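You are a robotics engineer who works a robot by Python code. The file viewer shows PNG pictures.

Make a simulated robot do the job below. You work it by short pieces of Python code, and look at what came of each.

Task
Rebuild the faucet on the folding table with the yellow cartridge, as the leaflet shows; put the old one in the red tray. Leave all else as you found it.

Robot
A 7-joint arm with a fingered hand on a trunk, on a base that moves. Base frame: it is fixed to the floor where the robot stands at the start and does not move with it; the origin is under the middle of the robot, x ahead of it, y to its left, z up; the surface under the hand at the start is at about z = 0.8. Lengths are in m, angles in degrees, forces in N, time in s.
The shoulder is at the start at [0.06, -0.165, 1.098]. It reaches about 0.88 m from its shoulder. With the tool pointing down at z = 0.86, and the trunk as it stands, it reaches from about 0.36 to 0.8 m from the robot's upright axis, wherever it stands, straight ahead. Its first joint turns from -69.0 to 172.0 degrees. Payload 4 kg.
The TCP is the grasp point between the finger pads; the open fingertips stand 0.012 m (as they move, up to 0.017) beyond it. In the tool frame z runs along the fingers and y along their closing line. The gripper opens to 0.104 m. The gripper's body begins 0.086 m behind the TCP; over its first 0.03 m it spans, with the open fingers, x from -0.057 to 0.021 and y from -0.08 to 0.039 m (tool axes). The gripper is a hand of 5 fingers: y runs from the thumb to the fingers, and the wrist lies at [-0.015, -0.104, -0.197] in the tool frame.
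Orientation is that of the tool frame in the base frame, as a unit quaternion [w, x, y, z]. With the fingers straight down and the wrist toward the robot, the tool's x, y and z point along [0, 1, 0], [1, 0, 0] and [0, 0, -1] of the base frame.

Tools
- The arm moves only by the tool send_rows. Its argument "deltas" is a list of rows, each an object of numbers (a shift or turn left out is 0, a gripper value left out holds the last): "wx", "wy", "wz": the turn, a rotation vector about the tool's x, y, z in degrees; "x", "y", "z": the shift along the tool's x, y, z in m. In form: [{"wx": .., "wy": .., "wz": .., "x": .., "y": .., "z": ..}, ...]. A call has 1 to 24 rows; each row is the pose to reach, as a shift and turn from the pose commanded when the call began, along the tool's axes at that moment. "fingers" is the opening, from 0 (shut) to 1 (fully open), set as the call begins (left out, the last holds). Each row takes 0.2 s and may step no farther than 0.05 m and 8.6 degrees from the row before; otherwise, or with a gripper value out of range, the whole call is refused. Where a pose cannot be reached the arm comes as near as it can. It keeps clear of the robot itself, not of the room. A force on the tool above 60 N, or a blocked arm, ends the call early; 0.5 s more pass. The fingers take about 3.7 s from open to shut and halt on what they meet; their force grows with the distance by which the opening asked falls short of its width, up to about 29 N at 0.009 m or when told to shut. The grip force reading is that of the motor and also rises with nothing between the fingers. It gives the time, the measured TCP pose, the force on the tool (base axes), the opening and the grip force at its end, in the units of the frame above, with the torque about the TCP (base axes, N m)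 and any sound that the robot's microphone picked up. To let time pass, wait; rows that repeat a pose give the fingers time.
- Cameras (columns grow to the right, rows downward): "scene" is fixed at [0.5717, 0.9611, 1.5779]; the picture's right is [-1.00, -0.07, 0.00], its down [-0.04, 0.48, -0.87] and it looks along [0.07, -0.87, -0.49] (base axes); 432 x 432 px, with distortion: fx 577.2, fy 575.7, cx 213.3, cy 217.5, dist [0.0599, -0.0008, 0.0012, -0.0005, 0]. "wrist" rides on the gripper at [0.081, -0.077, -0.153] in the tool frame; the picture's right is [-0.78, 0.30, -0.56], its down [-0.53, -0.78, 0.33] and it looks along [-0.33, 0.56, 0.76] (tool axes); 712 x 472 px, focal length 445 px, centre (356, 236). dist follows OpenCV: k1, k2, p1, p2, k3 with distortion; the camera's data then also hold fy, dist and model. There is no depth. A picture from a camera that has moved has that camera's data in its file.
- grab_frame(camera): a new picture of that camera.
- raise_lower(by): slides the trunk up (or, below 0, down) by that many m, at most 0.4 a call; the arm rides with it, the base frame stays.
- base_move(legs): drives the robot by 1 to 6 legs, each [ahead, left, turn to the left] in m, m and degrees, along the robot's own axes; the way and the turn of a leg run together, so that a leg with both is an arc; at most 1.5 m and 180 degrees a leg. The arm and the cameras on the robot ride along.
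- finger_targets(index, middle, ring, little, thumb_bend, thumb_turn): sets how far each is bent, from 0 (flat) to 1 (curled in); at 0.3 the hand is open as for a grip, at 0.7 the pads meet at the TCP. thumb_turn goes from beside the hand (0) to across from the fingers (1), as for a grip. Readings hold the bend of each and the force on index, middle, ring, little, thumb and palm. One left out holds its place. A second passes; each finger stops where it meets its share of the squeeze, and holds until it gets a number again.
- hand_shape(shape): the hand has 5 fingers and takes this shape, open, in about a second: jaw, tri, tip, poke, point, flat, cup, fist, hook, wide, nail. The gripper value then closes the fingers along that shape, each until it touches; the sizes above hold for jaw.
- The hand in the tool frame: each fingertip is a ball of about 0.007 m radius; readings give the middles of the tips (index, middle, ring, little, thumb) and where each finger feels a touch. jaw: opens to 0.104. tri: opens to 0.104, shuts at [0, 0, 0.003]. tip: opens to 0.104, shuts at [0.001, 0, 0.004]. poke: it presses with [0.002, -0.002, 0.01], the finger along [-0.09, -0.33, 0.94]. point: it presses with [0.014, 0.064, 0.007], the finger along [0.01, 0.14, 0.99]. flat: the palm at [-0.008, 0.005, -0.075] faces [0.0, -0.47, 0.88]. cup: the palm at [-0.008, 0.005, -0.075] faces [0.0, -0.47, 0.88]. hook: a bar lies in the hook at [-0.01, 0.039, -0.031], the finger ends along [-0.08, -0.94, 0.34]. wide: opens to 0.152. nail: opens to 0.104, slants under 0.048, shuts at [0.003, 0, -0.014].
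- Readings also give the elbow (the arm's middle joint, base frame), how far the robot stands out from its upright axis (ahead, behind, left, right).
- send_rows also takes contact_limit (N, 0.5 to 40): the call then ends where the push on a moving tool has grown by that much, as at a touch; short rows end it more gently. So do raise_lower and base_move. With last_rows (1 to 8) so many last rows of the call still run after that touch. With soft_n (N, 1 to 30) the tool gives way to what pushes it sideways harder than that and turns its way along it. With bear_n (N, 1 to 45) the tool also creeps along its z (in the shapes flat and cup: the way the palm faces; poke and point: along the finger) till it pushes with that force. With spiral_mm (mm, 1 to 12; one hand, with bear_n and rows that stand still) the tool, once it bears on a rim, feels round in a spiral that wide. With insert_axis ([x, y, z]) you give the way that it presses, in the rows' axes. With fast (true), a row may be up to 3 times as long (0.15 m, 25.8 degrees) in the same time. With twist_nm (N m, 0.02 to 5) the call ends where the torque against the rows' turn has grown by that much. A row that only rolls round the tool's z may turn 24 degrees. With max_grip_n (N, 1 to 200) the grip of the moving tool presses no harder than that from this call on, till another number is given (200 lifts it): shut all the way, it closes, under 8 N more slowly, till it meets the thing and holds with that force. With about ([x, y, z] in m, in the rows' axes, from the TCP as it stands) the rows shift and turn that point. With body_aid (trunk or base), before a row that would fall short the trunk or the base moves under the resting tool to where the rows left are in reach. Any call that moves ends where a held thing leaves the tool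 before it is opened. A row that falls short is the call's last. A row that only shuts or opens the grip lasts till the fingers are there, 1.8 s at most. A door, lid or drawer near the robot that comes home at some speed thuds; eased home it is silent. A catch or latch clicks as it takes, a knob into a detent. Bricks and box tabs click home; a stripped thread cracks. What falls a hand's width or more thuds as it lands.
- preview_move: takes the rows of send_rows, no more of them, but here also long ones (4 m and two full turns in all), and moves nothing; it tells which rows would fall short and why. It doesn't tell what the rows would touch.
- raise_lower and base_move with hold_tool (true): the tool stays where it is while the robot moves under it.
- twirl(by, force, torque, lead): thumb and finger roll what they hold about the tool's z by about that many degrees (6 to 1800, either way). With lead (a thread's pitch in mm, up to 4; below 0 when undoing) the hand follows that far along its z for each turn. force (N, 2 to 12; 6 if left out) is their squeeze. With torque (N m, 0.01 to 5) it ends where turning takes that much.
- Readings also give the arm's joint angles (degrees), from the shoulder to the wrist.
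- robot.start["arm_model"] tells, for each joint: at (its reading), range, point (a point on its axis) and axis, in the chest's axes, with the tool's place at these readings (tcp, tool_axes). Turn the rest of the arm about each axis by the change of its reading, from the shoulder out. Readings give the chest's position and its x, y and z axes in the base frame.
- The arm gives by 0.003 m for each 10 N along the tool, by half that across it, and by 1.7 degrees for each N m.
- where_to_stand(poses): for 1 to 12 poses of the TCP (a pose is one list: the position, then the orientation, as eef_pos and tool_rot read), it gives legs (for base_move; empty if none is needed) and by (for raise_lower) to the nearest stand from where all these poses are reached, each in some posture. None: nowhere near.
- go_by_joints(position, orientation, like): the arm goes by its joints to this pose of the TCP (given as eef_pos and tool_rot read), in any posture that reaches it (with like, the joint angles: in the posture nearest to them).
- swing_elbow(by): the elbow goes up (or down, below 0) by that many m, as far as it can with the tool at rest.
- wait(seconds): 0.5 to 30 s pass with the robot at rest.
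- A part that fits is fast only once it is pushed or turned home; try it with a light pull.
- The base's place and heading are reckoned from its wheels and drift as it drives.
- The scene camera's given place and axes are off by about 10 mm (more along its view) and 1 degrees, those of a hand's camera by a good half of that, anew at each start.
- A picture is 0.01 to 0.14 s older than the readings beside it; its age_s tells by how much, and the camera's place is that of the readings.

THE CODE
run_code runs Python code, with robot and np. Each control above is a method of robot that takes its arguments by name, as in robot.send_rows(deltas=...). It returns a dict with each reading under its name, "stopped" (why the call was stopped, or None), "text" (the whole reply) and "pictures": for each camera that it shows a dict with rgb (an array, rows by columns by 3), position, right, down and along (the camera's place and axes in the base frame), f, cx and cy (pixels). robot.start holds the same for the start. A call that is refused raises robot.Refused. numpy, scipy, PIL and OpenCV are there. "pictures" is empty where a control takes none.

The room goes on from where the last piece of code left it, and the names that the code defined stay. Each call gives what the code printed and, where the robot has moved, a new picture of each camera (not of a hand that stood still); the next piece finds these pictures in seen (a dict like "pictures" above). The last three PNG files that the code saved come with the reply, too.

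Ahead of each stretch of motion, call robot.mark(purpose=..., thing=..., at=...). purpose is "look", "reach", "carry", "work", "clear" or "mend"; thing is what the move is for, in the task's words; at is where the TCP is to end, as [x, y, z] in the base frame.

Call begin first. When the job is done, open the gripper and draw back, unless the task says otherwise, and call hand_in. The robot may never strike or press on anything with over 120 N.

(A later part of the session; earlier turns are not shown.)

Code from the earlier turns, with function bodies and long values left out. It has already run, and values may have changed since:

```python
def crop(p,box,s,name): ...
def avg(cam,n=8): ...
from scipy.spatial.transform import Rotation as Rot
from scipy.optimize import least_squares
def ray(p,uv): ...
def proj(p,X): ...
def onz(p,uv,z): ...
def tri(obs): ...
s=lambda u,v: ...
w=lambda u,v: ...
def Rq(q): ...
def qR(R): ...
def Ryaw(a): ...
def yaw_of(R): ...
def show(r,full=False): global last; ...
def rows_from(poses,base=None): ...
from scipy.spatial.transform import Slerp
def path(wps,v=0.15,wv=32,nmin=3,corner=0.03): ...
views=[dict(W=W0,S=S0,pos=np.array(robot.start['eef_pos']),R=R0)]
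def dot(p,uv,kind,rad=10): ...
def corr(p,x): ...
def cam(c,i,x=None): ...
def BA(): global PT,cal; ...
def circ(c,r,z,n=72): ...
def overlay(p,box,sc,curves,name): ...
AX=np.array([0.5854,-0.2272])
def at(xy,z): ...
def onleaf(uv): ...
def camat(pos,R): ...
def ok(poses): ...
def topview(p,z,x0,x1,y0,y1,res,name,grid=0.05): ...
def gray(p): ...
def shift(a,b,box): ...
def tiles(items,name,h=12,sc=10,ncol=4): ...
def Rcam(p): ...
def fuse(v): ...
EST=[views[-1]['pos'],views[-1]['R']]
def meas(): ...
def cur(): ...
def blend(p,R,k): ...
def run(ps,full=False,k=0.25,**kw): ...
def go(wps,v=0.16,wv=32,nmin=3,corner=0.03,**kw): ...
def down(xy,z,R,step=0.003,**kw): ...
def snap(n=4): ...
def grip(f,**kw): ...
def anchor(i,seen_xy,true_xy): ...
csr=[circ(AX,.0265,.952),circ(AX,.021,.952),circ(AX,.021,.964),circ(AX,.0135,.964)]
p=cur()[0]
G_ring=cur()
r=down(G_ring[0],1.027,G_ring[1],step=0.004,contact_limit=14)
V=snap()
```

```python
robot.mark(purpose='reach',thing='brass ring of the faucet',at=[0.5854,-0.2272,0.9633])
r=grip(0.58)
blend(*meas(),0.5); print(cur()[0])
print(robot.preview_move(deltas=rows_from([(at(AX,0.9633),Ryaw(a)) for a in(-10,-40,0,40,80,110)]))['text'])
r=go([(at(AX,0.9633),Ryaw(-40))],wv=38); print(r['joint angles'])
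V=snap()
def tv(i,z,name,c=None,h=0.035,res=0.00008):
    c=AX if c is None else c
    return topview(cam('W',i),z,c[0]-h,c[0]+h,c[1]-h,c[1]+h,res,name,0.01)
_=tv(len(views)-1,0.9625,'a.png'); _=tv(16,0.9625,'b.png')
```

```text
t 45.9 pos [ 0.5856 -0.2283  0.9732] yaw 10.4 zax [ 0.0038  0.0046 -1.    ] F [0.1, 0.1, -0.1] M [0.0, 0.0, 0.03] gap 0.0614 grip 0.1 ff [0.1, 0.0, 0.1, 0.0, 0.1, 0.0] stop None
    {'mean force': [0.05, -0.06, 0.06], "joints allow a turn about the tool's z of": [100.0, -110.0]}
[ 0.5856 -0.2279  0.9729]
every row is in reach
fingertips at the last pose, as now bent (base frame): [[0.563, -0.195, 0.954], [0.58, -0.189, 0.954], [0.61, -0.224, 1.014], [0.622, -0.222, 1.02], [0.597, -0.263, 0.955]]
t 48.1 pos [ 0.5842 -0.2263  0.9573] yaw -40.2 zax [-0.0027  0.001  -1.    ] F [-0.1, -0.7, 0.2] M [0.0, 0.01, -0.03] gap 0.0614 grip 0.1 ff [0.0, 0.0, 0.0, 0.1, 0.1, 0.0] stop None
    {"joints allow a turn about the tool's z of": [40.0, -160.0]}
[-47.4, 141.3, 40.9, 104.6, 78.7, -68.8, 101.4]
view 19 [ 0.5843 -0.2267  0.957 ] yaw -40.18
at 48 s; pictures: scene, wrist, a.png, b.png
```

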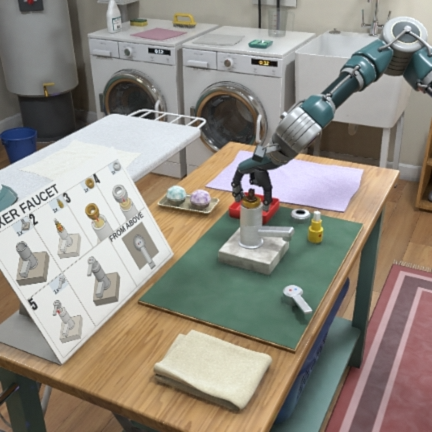

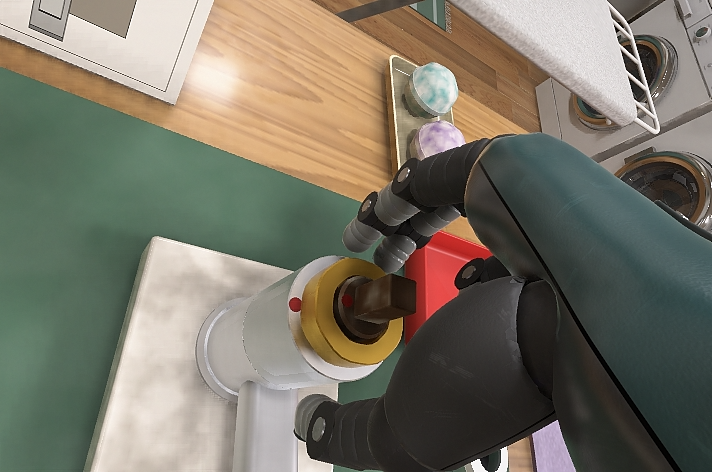

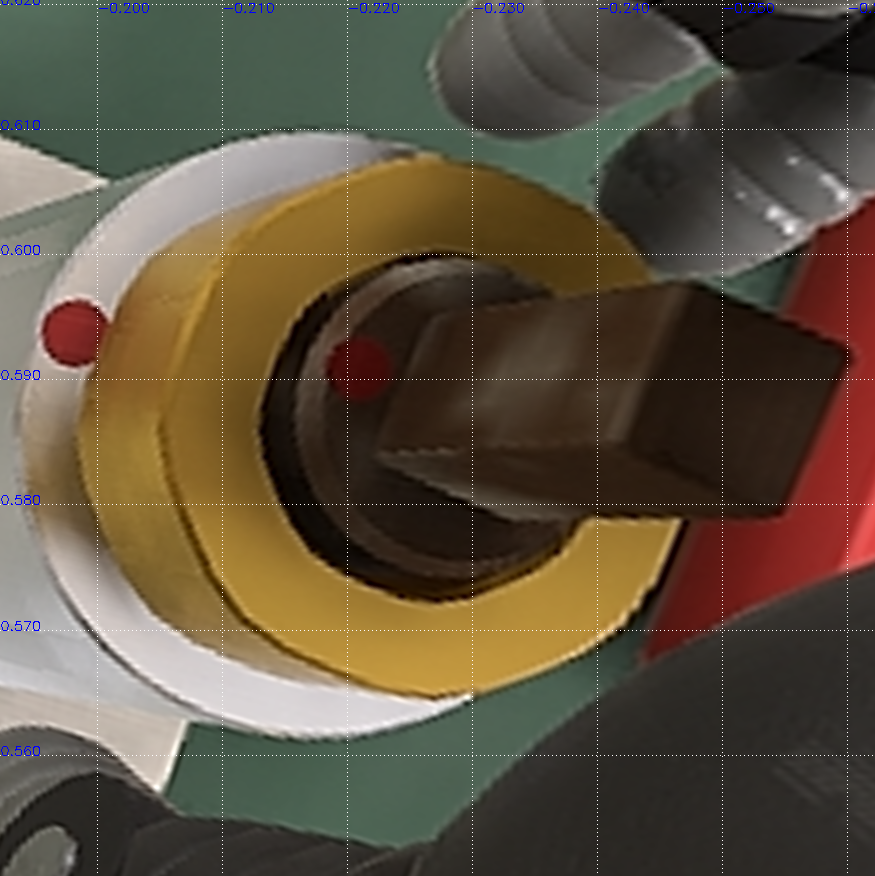

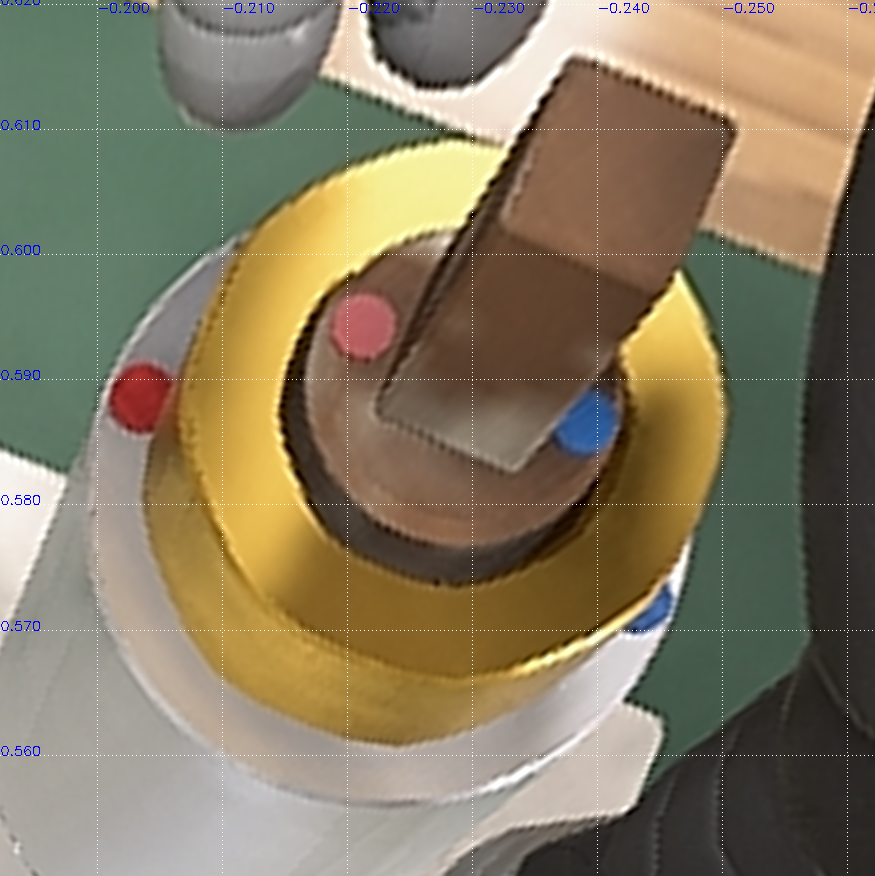

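```python
EST[0]=views[19]['pos']+[-0.0003,0,0]
r=go([(at(AX,0.9632),Ryaw(-40))],nmin=2,v=0.05)
assert abs(r['eef_pos'][2]-0.9632)<0.002
r=grip(0.0)
V=snap()
crop(V['W'],(250,220,450,410),5,'a.png')
crop(V['S'],(220,170,285,230),14,'b.png')
```

```text
t 49.1 pos [ 0.5859 -0.2274  0.9638] yaw -40.0 zax [-0.0036 -0.0017 -1.    ] F [-0.5, -0.3, -0.3] M [0.03, -0.01, -0.04] gap 0.0614 grip 0.1 ff [0.0, 0.0, 0.1, 0.0, 0.0, 0.0] stop None
    {"joints allow a turn about the tool's z of": [40.0, -160.0]}
t 50.8 pos [ 0.5858 -0.2274  0.9634] yaw -40.0 zax [-0.0036 -0.0017 -1.    ] F [0.3, -0.5, 1.0] M [-0.05, -0.01, 0.01] gap 0.0347 grip 9.9 ff [4.1, 4.2, 0.1, 0.1, 7.1, 0.0] stop None
    {'mean force': [0.48, -0.31, 0.53], 'touch': [[0.007, 0.0207, 0.0033], [-0.0069, 0.0201, 0.0046], None, None, [0.0, -0.02, 0.003]], "joints allow a turn about the tool's z of": [40.0, -160.0]}
view 20 [ 0.5854 -0.2273  0.9633] yaw -40.00
at 51 s; pictures: scene, wrist, a.png, b.png
```

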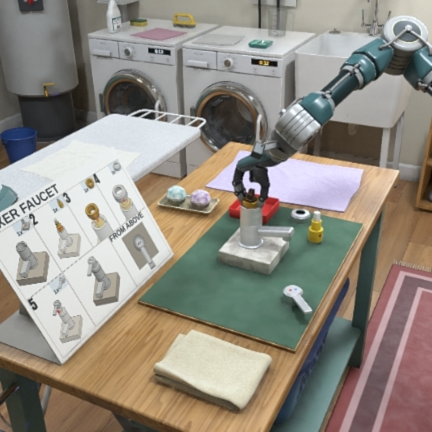

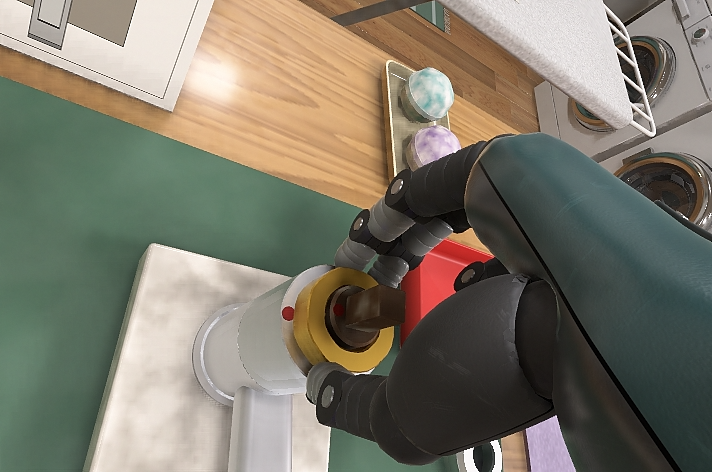

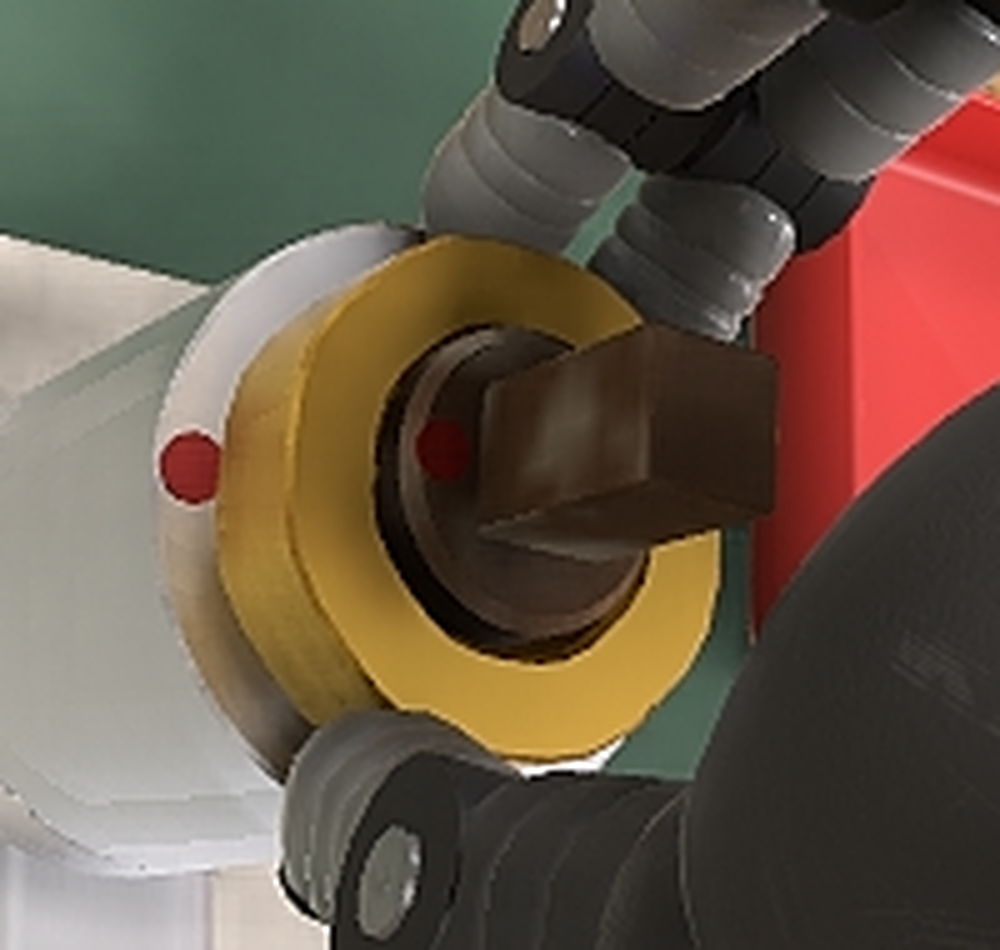

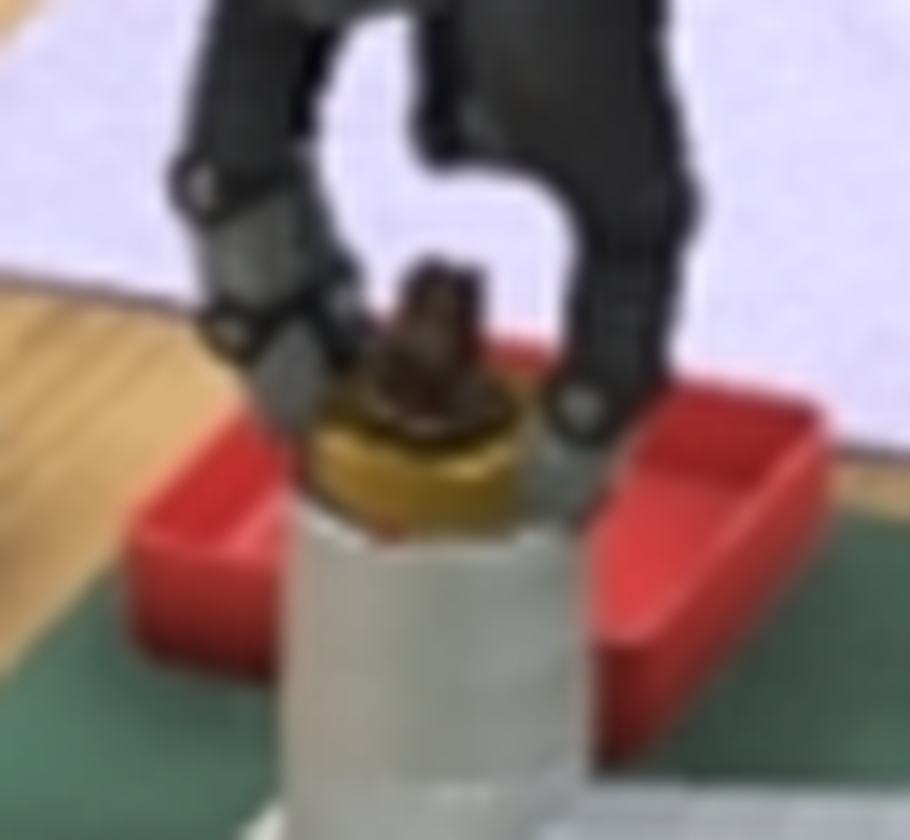

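```python
robot.mark(purpose='work',thing='brass ring of the faucet',at=[0.5854,-0.2272,0.9635])
p,R=cur(); y0=yaw_of(R); print(p,y0)
def Rz(a): return Rot.from_euler('z',a,degrees=True)
r=run([(p,Rz(a)*R) for a in(0,1,3,6,10,15,21,27,33,39,45,49,50)],twist_nm=0.8); print(r['text'][-200:])
V=snap()
crop(V['W'],(250,220,450,410),5,'a.png')
_=tv(len(views)-1,0.9625,'b.png')
crop(V['S'],(210,140,310,270),7,'c.png')
```

```text
[ 0.5855 -0.2272  0.9633] -40.01234364163716
t 53.8 pos [ 0.5856 -0.2273  0.9635] yaw 10.1 zax [ 0.0002 -0.0028 -1.    ] F [0.5, 2.9, -1.1] M [0.02, -0.01, -0.05] gap 0.0295 grip 28.8 ff [13.4, 13.3, 0.0, 0.1, 26.0, 0.1] stop None
    {'touch': [[0.0076, 0.0202, 0.0034], [-0.0081, 0.02, 0.0044], None, None, [-0.0014, -0.0196, 0.0019]], "joints allow a turn about the tool's z of": [90.0, -110.0]}
bot x, y, heading: [0.0021, 0.0034, -0.0]
stands out: [0.649, 0.24, 0.24, 0.517]
chest position: [0.0016, -0.0022, 1.1034]
chest axes: [[1.0, 0.0, -0.0025], [0.0, 1.0, 0.0028], [0.0025, -0.0028, 1.0]]
view 21 [ 0.5854 -0.2277  0.9637] yaw 10.22
at 54 s; pictures: scene, wrist, a.png, b.png, c.png
```

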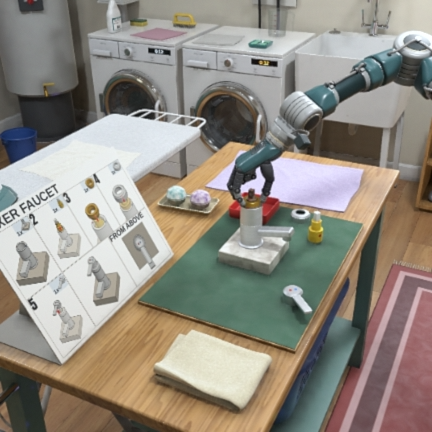

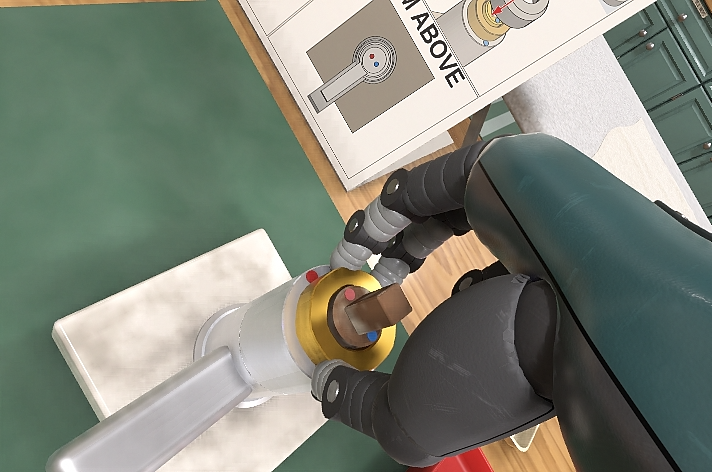

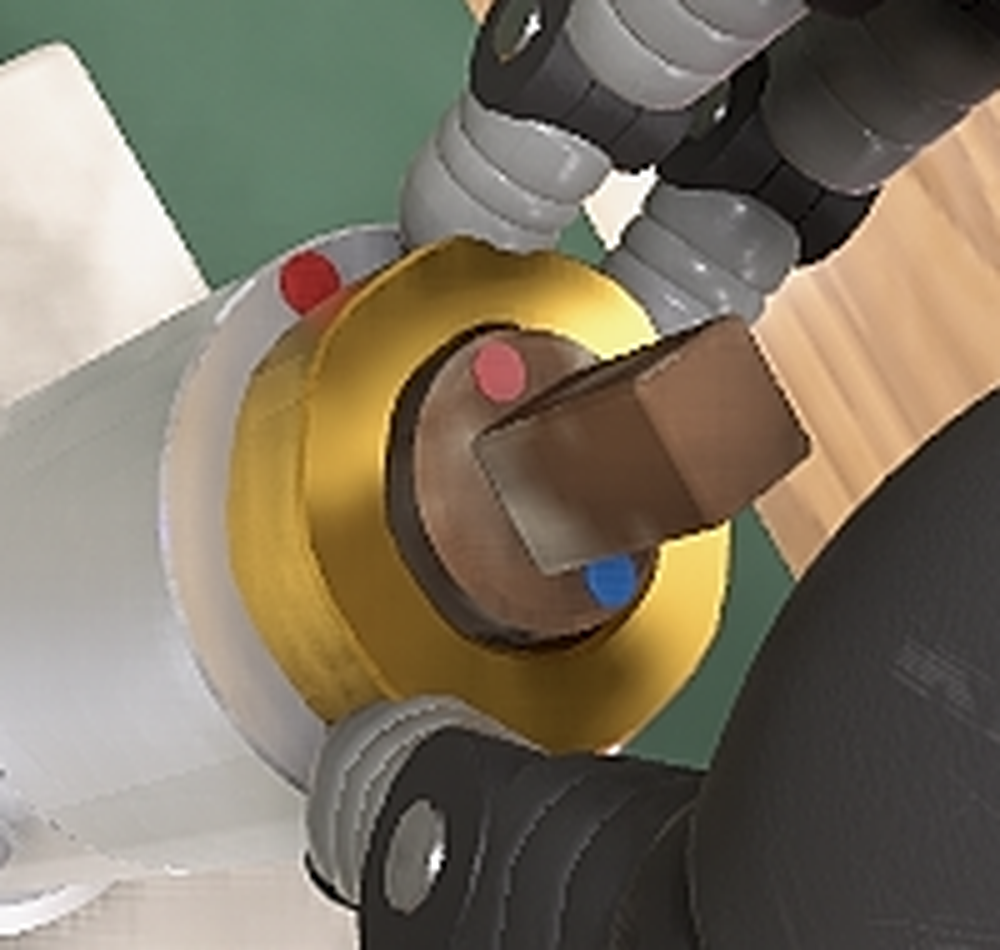

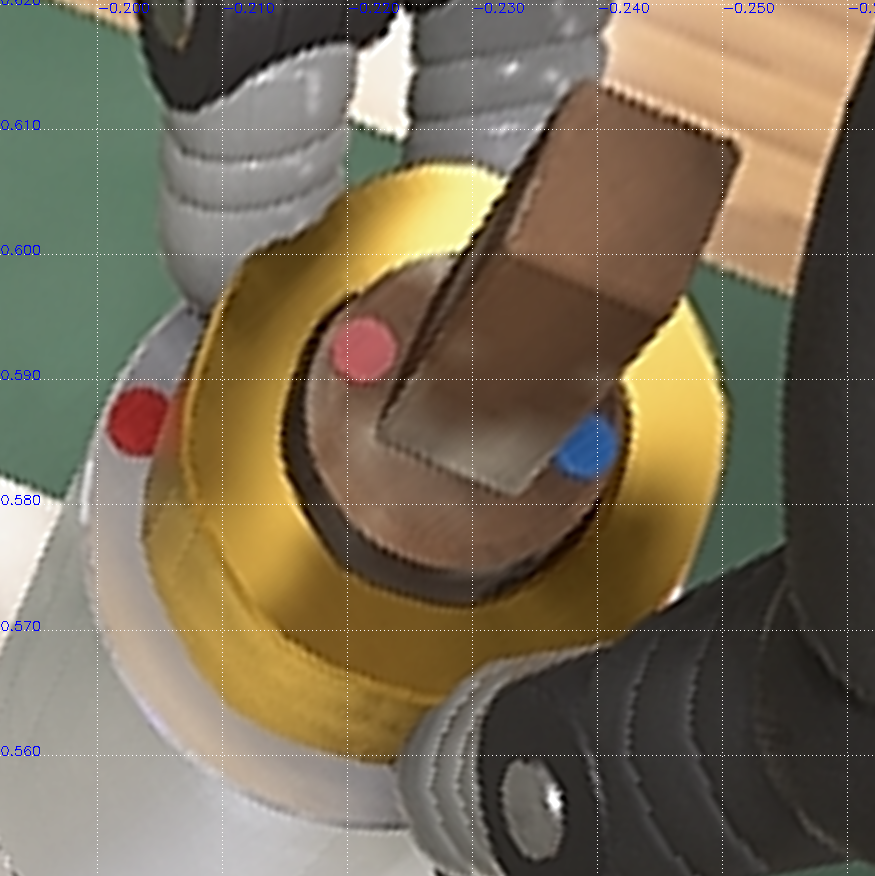

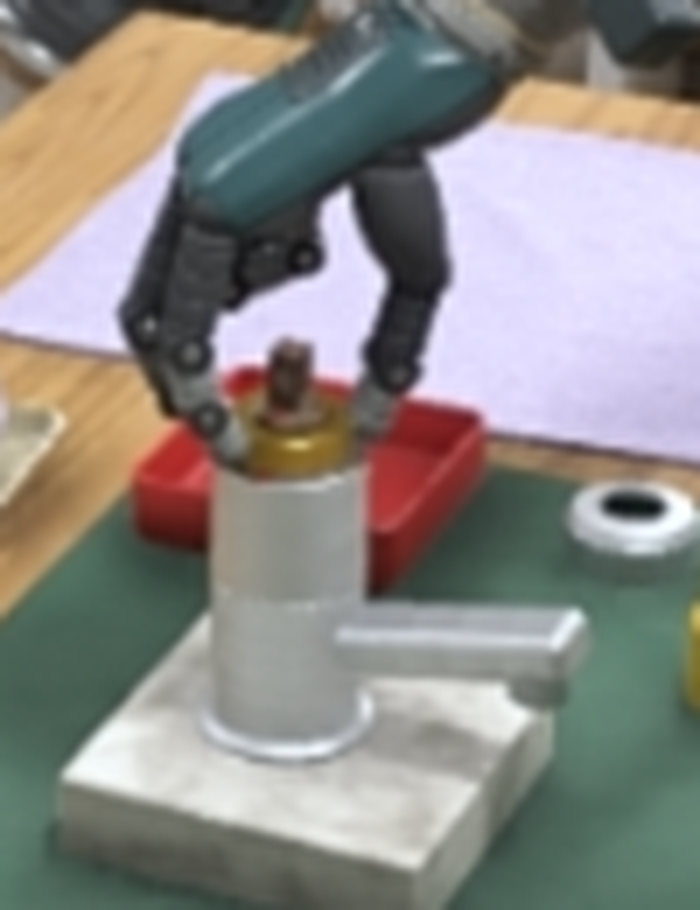

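```python
def turn(a_to,dz,xy=None,step=8.0,**kw):
    p,R=cur(); a0=yaw_of(R); n=int(np.ceil(abs(a_to-a0)/step))+1
    wts=np.minimum(np.minimum(np.arange(1,n+1),np.arange(n,0,-1)),2)/2.; s=np.cumsum(wts)/wts.sum()
    tgt=at(AX if xy is None else xy,p[2]+dz)
    ps=[(p+(tgt-p)*t,Rz((a_to-a0)*t)*R) for t in s]
    return run(ps,**kw)
r=turn(92,0.0018,twist_nm=0.6); print(r['joint angles'])
V=snap()
crop(V['W'],(250,220,450,410),5,'a.png')
_=tv(len(views)-1,0.9625,'b.png')
crop(V['S'],(220,170,285,230),14,'c.png')
```

```text
t 56.4 pos [ 0.5859 -0.2281  0.9639] yaw 91.8 zax [ 0.004   0.0021 -1.    ] F [3.0, -1.3, -2.2] M [-0.07, -0.03, -0.01] gap 0.0299 grip 29.1 ff [16.0, 15.9, 0.1, 0.1, 27.8, 0.1] stop None
    {'touch': [[0.0059, 0.0202, 0.0043], [-0.0076, 0.0198, 0.0041], None, None, [-0.0007, -0.0205, 0.0024]], "joints allow a turn about the tool's z of": [180.0, -20.0]}
[-66.9, 132.9, 59.9, 69.0, 145.7, -76.1, -81.7]
view 22 [ 0.5866 -0.228   0.9634] yaw 91.85
at 56 s; pictures: scene, wrist, a.png, b.png, c.png
```

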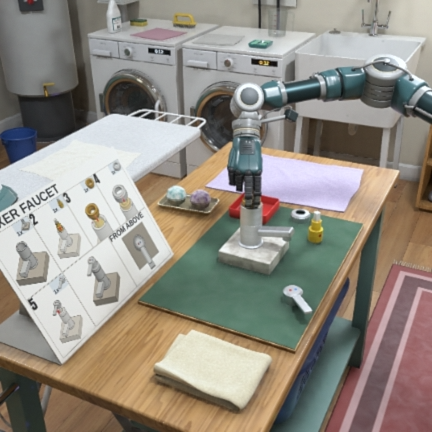

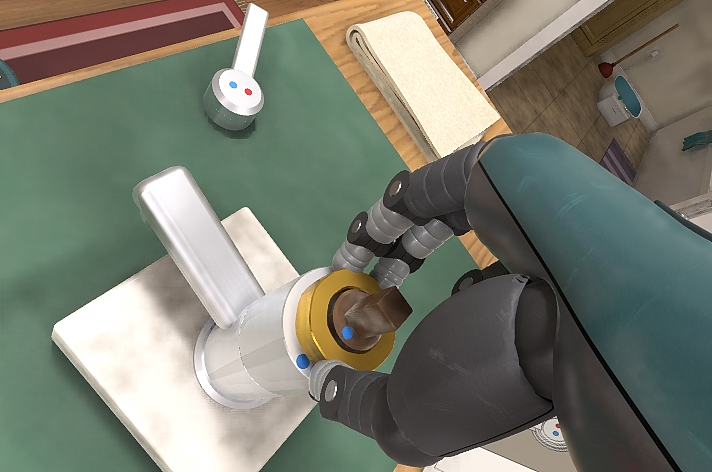

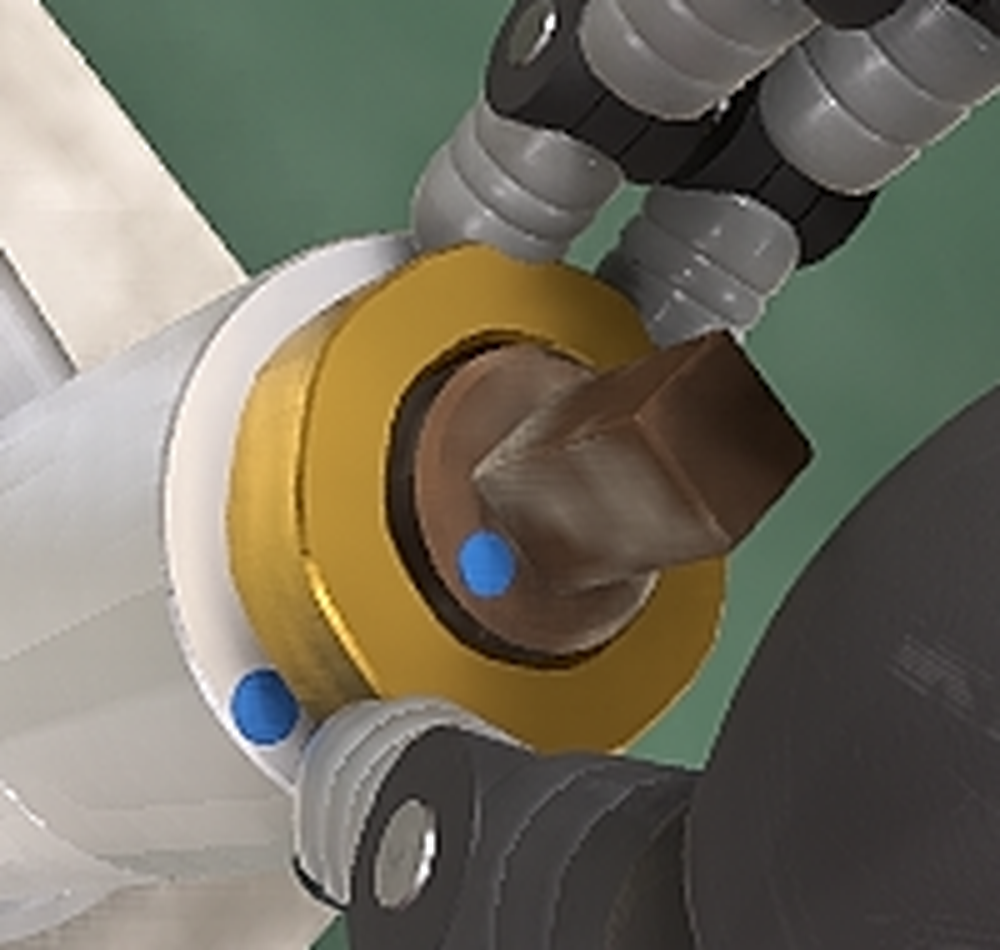

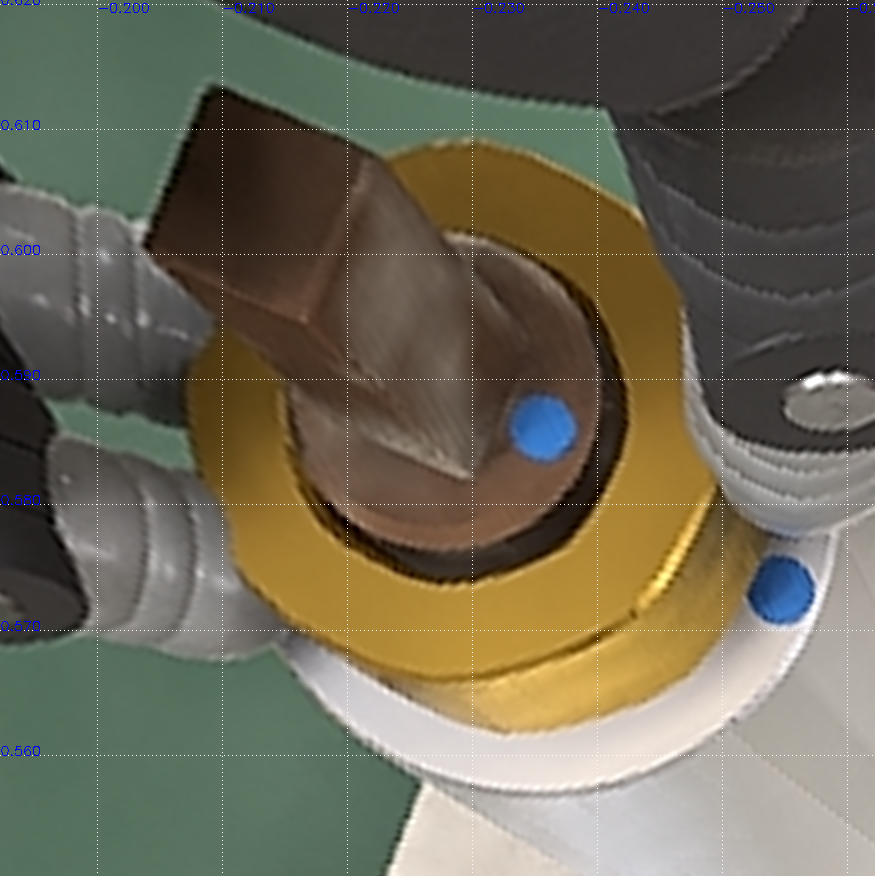

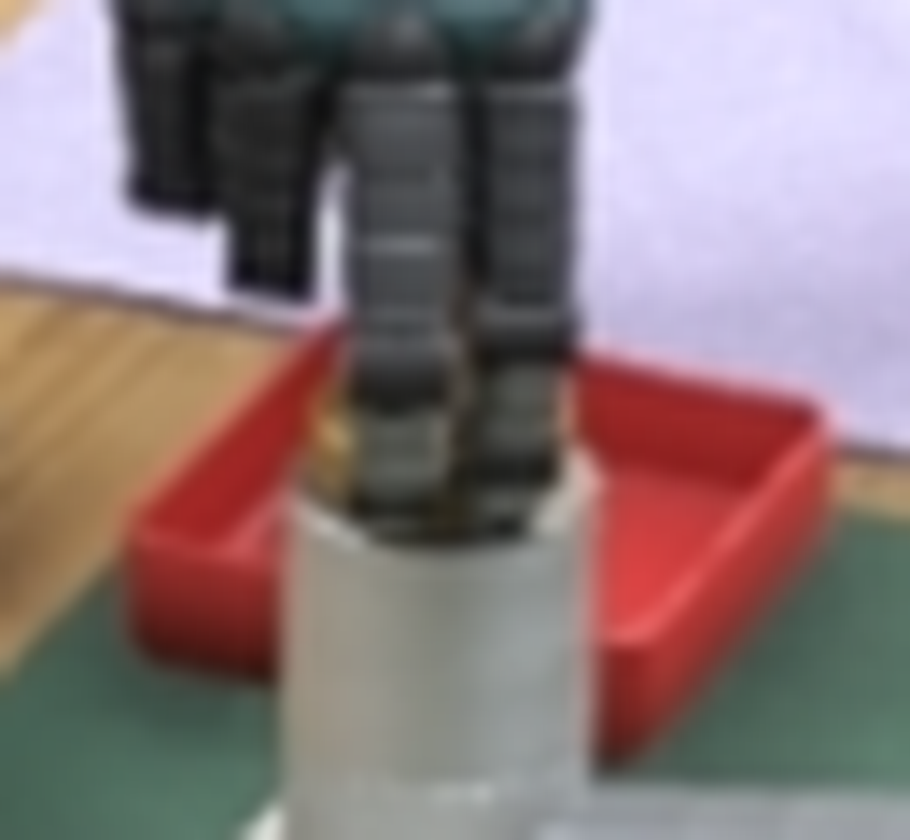

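```python
p,R=cur(); print(p)
r=down(p,p[2]+0.004,R,step=0.001,contact_limit=5); print(r['text'][-200:])
V=snap()
crop(V['W'],(250,220,450,410),5,'a.png')
```

```text
[ 0.5855 -0.2274  0.9649]
t 57.9 pos [ 0.586  -0.2283  0.9639] yaw 92.3 zax [ 0.0019  0.004  -1.    ] F [3.4, 0.0, -1.9] M [-0.05, -0.02, -0.05] gap 0.0299 grip 29.1 ff [16.4, 17.0, 0.0, 0.0, 27.5, 0.1] stop stopped in row 5: the force on the tool changed by as much as was asked; the commanded pose now lies on the row's line, as far along as the tool got
    {'touch': [[0.006, 0.0203, 0.0033], [-0.0068, 0.0205, 0.004], None, None, [0.0006, -0.02, 0.0027]], "joints allow a turn about the tool's z of": [180.0, -30.0], 'stopped in row 5': "the force on the tool changed by as much as was asked; the commanded pose now lies on the row's line, as far along as the tool got"}
9], [-0.0001, 1.0, 0.0034], [0.0039, -0.0034, 1.0]]
stopped in row 5: the force on the tool changed by as much as was asked; the commanded pose now lies on the row's line, as far along as the tool got
view 23 [ 0.5868 -0.2278  0.9645] yaw 92.33
at 58 s; pictures: scene, wrist, a.png
```

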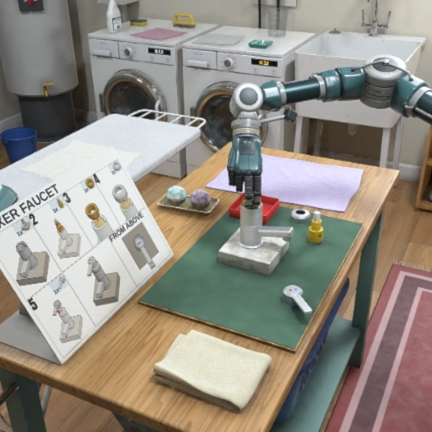

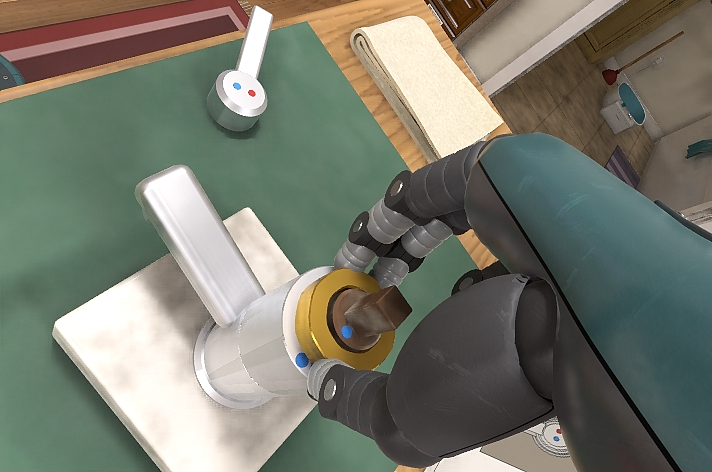

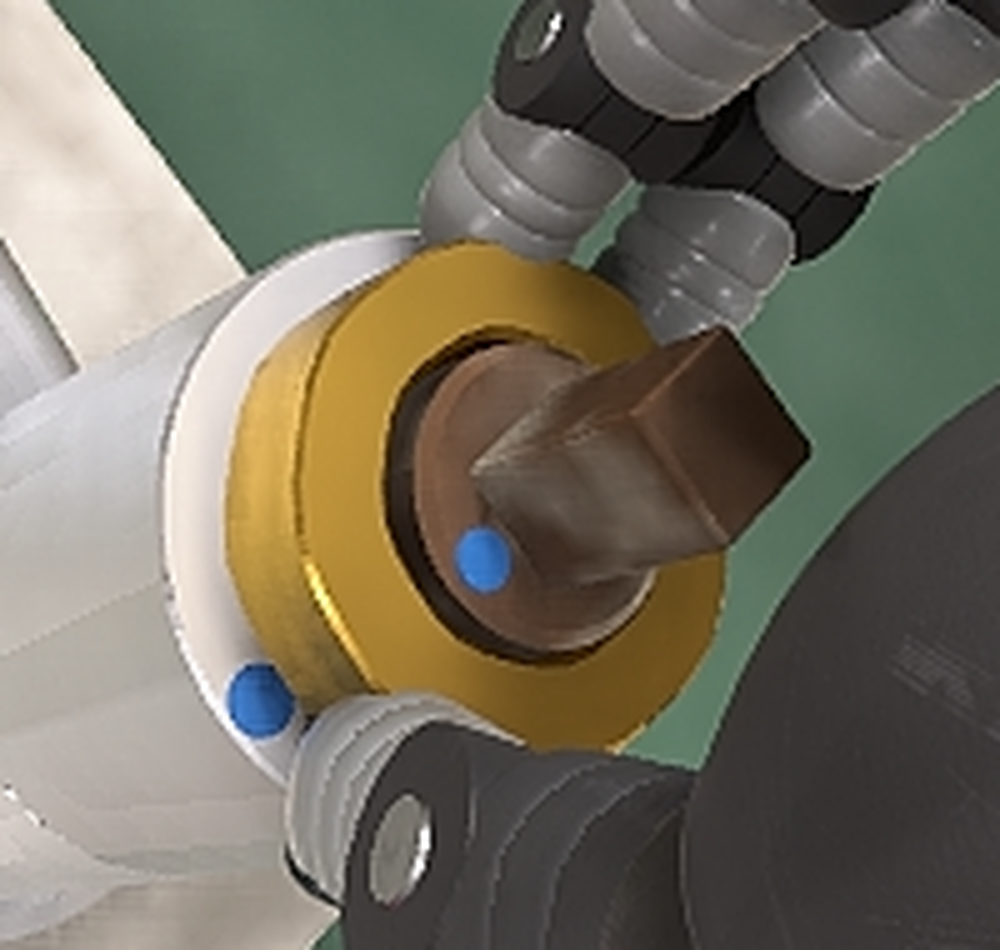

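```python
from scipy.ndimage import map_coordinates, gaussian_filter1d
def edgepts(p,chan,c,r,z,angs,sign,wd=0.002):
    rr=np.linspace(r-wd,r+wd,81); out=[]
    for a in np.radians(angs):
        P=np.stack([c[0]+rr*np.cos(a),c[1]+rr*np.sin(a),np.full(rr.size,z)],1); uv=proj(p,P)-0.5
        pr=map_coordinates(chan,[uv[:,1],uv[:,0]],order=1); g=gaussian_filter1d(pr,4,order=1,mode='nearest'); g=g*sign if sign else np.abs(g)
        j=np.argmax(g); out.append([*P[j,:2],g[j]])
    return np.array(out)
def fitc(pts,c,r,freer=False):
    f=lambda x:(np.linalg.norm(pts[:,:2]-x[:2],axis=1)-(x[2] if freer else r))*1000
    o=least_squares(f,[c[0],c[1],r],loss='cauchy',f_scale=0.15,x_scale=1e-3); return o.x,np.median(np.abs(o.fun))
def yel(p):
    im=p['rgb'].astype(float); return (im[...,0]+im[...,1])/2-im[...,2]
def dotxy(i,guess,kind,rad=9):
    p=cam('W',i); uv=proj(p,guess)[0]; im=p['rgb'].astype(float)
    m0=(im[...,0]-2*im[...,1]+im[...,2]) if kind=='r' else (im[...,2]-im[...,0])
    for _ in range(3):
        u,v=int(uv[0]),int(uv[1]); m=m0[v-rad:v+rad+1,u-rad:u+rad+1]
        m=np.clip(m-0.35*m.max(),0,None); m=np.minimum(m,0.4*m.max()); yy,xx=np.mgrid[v-rad:v+rad+1,u-rad:u+rad+1]
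        uv=((m*xx).sum()/m.sum()+.5,(m*yy).sum()/m.sum()+.5)
    return onz(p,uv,guess[2])[:2],uv
U=np.array([np.cos(np.radians(67.8)),np.sin(np.radians(67.8))])
def ringrise(i,kind,zr=0.9625):
    p=cam('W',i); vd=AX-p['position'][:2]; tn=np.linalg.norm(vd)/(p['position'][2]-0.9625); vd/=np.linalg.norm(vd); a0=np.degrees(np.arctan2(-vd[1],-vd[0]))
    c=AX
    for _ in range(2): x,e=fitc(edgepts(p,yel(p),c,0.0138,zr,a0+np.arange(-105,106,3),1),c,0.0138); c=x[:2]
    xf,_=fitc(edgepts(p,yel(p),c,0.0138,zr,a0+np.arange(-105,106,3),1),c,0.0138,True)
    sg=1 if kind=='r' else -1
    d1,_=dotxy(i,at(c+sg*U*0.0232,0.952),kind); d2,_=dotxy(i,at(c+sg*U*0.0093,0.967),kind,8)
    ref1=d1-sg*U*0.0232; ref2=d2-sg*U*0.0093
    xb,eb=fitc(edgepts(p,gray(p),c,0.0122,0.9665,a0+np.arange(-80,81,3),-1,0.0012),c,0.0122)
    lat=np.array([-vd[1],vd[0]])
    print(i,'c',c,'r %.4f'%xf[2],'rise vs rim dot %.2f, neck dot %.2f, neck edge %.2f'%tuple(np.dot(c-q,vd)/tn*1000 for q in(ref1,ref2,xb[:2])),'lat %.2f %.2f %.2f'%tuple(np.dot(c-q,lat)*1000 for q in(ref1,ref2,xb[:2])))
for i,k in((15,'r'),(16,'r'),(17,'r'),(19,'r'),(20,'r'),(21,'r'),(22,'b'),(23,'b')): ringrise(i,k)
```

```text
15 c [ 0.5857 -0.2282] r 0.0137 rise vs rim dot 1.99, neck dot -0.19, neck edge 1.57 lat 0.28 -0.49 -0.51
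16 c [ 0.5876 -0.2284] r 0.0135 rise vs rim dot 2.21, neck dot -0.11, neck edge 1.55 lat 0.30 -0.39 -0.23
17 c [ 0.5864 -0.2281] r 0.0134 rise vs rim dot 2.22, neck dot 0.11, neck edge 1.56 lat 0.43 -0.35 -0.25
19 c [ 0.5862 -0.2269] r 0.0140 rise vs rim dot 1.93, neck dot 0.82, neck edge 1.72 lat 0.00 -0.92 -0.39
20 c [ 0.5851 -0.2268] r 0.0139 rise vs rim dot 1.92, neck dot 0.99, neck edge 1.37 lat 0.07 -0.87 0.07
21 c [ 0.5859 -0.2285] r 0.0135 rise vs rim dot 2.53, neck dot 0.30, neck edge 1.67 lat 0.39 -0.37 -0.21
22 c [ 0.5877 -0.2285] r 0.0139 rise vs rim dot 2.76, neck dot 1.07, neck edge 1.86 lat 0.05 0.23 0.22
23 c [ 0.5881 -0.2276] r 0.0139 rise vs rim dot 3.08, neck dot 1.03, neck edge 0.05 lat -0.05 0.21 -0.62
at 58 s; pictures: none, as the robot has not moved
```

```python
TOT=132.
def settle(k=0.5):
    pm,Rm=meas()
    blend(pm,Rm,1.0 if np.linalg.norm(pm-cur()[0])>0.003 else k)
def roll(a_to,step=14,**kw):
    p,R=cur(); a0=yaw_of(R); n=int(np.ceil(abs(a_to-a0)/step))+1
    wts=np.minimum(np.minimum(np.arange(1,n+1),np.arange(n,0,-1)),2)/2.; s=np.cumsum(wts)/wts.sum()
    rows=[dict(wz=float(-(a_to-a0)*t)) for t in s]
    t=robot.preview_move(deltas=rows)['text']; assert 'every row is in reach' in t,t
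    r=robot.send_rows(deltas=rows,**kw); show(r)
    if r['stopped']: blend(*meas(),1.0)
    else: EST[1]=R*Rot.from_euler('z',-(a_to-a0),degrees=True); blend(*meas(),0.25)
    return r
def regrip(a,z):
    grip(0.56)
    roll(a); settle()
    pm=meas()[0]
    if abs(pm[2]-z)>0.0009 or np.linalg.norm(pm[:2]-AX2)>0.0016:
        blend(*meas(),0.6); go([(at(AX2,z),Ryaw(a))],nmin=2,v=0.05,fingers=0.5)
    r=grip(0.0); return r
AX2=np.array([0.5858,-0.2275])
robot.mark(purpose='work',thing='brass ring of the faucet',at=[0.5858,-0.2275,0.965])
r=regrip(-52,0.9635); V=snap(2); ringrise(len(views)-1,'r')
```

```text
t 59.6 pos [ 0.585  -0.2288  0.9653] yaw 91.9 zax [ 0.002  0.    -1.   ] F [-0.4, 0.2, 0.0] M [0.02, -0.02, -0.02] gap 0.0575 grip 0.2 ff [0.0, 0.1, 0.0, 0.0, 0.0, 0.0] stop None
    {'mean force': [0.93, 0.04, -0.26], "joints allow a turn about the tool's z of": [180.0, -30.0]}
t 62.4 pos [ 0.5859 -0.2271  0.966 ] yaw -52.2 zax [ 0.0076  0.0026 -1.    ] F [-0.5, -0.1, 0.1] M [0.03, 0.01, 0.0] gap 0.0575 grip 0.0 ff [0.0, 0.0, 0.0, 0.0, 0.0, 0.1] stop None
    {"joints allow a turn about the tool's z of": [30.0, -170.0]}
t 63.4 pos [ 0.5857 -0.2287  0.9623] yaw -51.8 zax [-0.0044 -0.0057 -1.    ] F [0.6, -0.4, -0.1] M [0.0, 0.01, -0.01] gap 0.0511 grip 0.0 ff [0.1, 0.0, 0.0, 0.0, 0.0, 0.0] stop None
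    {"joints allow a turn about the tool's z of": [30.0, -170.0]}
t 64.9 pos [ 0.5862 -0.2283  0.9625] yaw -51.9 zax [-0.005  -0.0102 -0.9999] F [0.0, -0.6, -1.1] M [-0.12, -0.08, -0.01] gap 0.0322 grip 29.2 ff [12.4, 14.3, 0.0, 0.0, 25.4, 0.0] stop None
    {'mean force': [0.35, -0.49, 0.06], 'touch': [[0.0071, 0.021, 0.0051], [-0.005, 0.0244, 0.0119], None, None, [-0.0008, -0.0203, 0.0028]], "joints allow a turn about the tool's z of": [30.0, -170.0]}
view 24 [ 0.5864 -0.2278  0.9623] yaw -51.92
24 c [ 0.5862 -0.2277] r 0.0139 rise vs rim dot 2.46, neck dot 1.75, neck edge -0.11 lat 0.15 -0.74 0.47
at 65 s; pictures: scene, wrist
```

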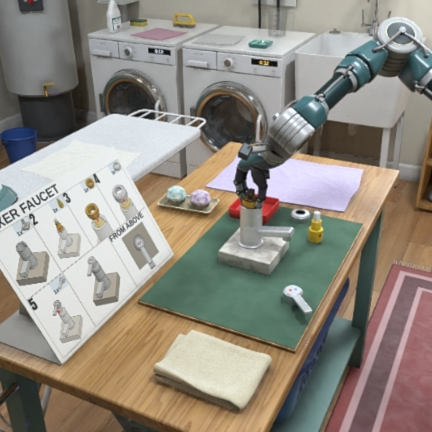

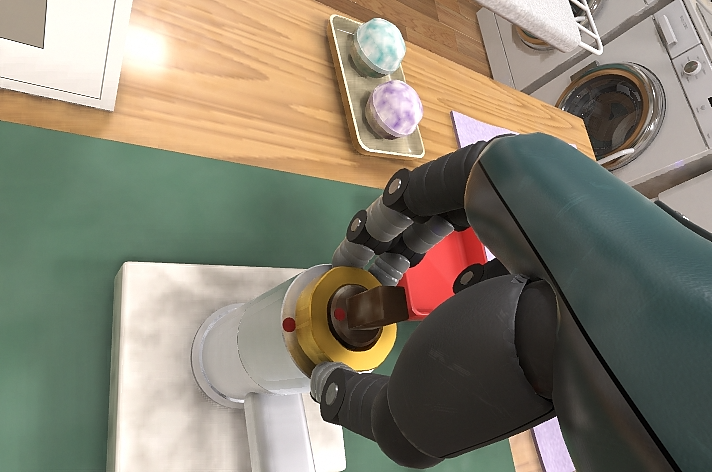

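```python
def turn(a_to,dz,xy=None,step=8.2,dz0=0,hold=2,**kw):
    p,R=cur(); a0=yaw_of(R); n=int(np.ceil(abs(a_to-a0)/step))+1
    wts=np.minimum(np.minimum(np.arange(1,n+1),np.arange(n,0,-1)),2)/2.; s=np.cumsum(wts)/wts.sum()
    p=p+[0,0,dz0]; tgt=at(AX2 if xy is None else xy,p[2]+dz); sl=Slerp([0,1],Rot.concatenate([R,Ryaw(a0)]))
    ps=([(p,R)] if dz0 else [])+[(p+(tgt-p)*t,Rz((a_to-a0)*t)*sl(min(t,1))) for t in s]
    ps+= [ps[-1]]*hold
    r=robot.preview_move(deltas=rows_from(ps))['text']; assert 'every row is in reach' in r,r
    r=robot.send_rows(deltas=rows_from(ps),**kw); show(r)
    if r['stopped']: blend(*meas(),1.0)
    else:
        EST[0],EST[1]=ps[-1]; blend(*meas(),0.2)
        if 'bear_n' in kw: EST[0][2]=meas()[0][2]
    return r
r=turn(84,0.0012,dz0=0.0015,twist_nm=0.6); TOT+=yaw_of(meas()[1])+52; print(TOT)
V=snap(); ringrise(len(views)-1,'b')
crop(V['W'],(250,220,450,410),5,'a.png')
```

```text
t 69.3 pos [ 0.5877 -0.2288  0.9643] yaw 84.0 zax [ 0.0043  0.0058 -1.    ] F [5.9, -1.5, -5.2] M [0.02, -0.04, -0.04] gap 0.0295 grip 29.0 ff [14.0, 16.6, 0.0, 0.1, 26.2, 0.0] stop None
    {'mean force': [5.32, -1.79, -4.05], 'touch': [[0.0065, 0.0198, 0.004], [-0.0069, 0.0194, 0.0031], None, None, [-0.0015, -0.0199, 0.0027]], "joints allow a turn about the tool's z of": [170.0, -30.0]}
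268.0413060730858
view 25 [ 0.5883 -0.2287  0.9639] yaw 84.06
25 c [ 0.5886 -0.2285] r 0.0140 rise vs rim dot 3.71, neck dot 1.85, neck edge 0.08 lat -0.17 0.09 -0.43
at 69 s; pictures: scene, wrist, a.png
```

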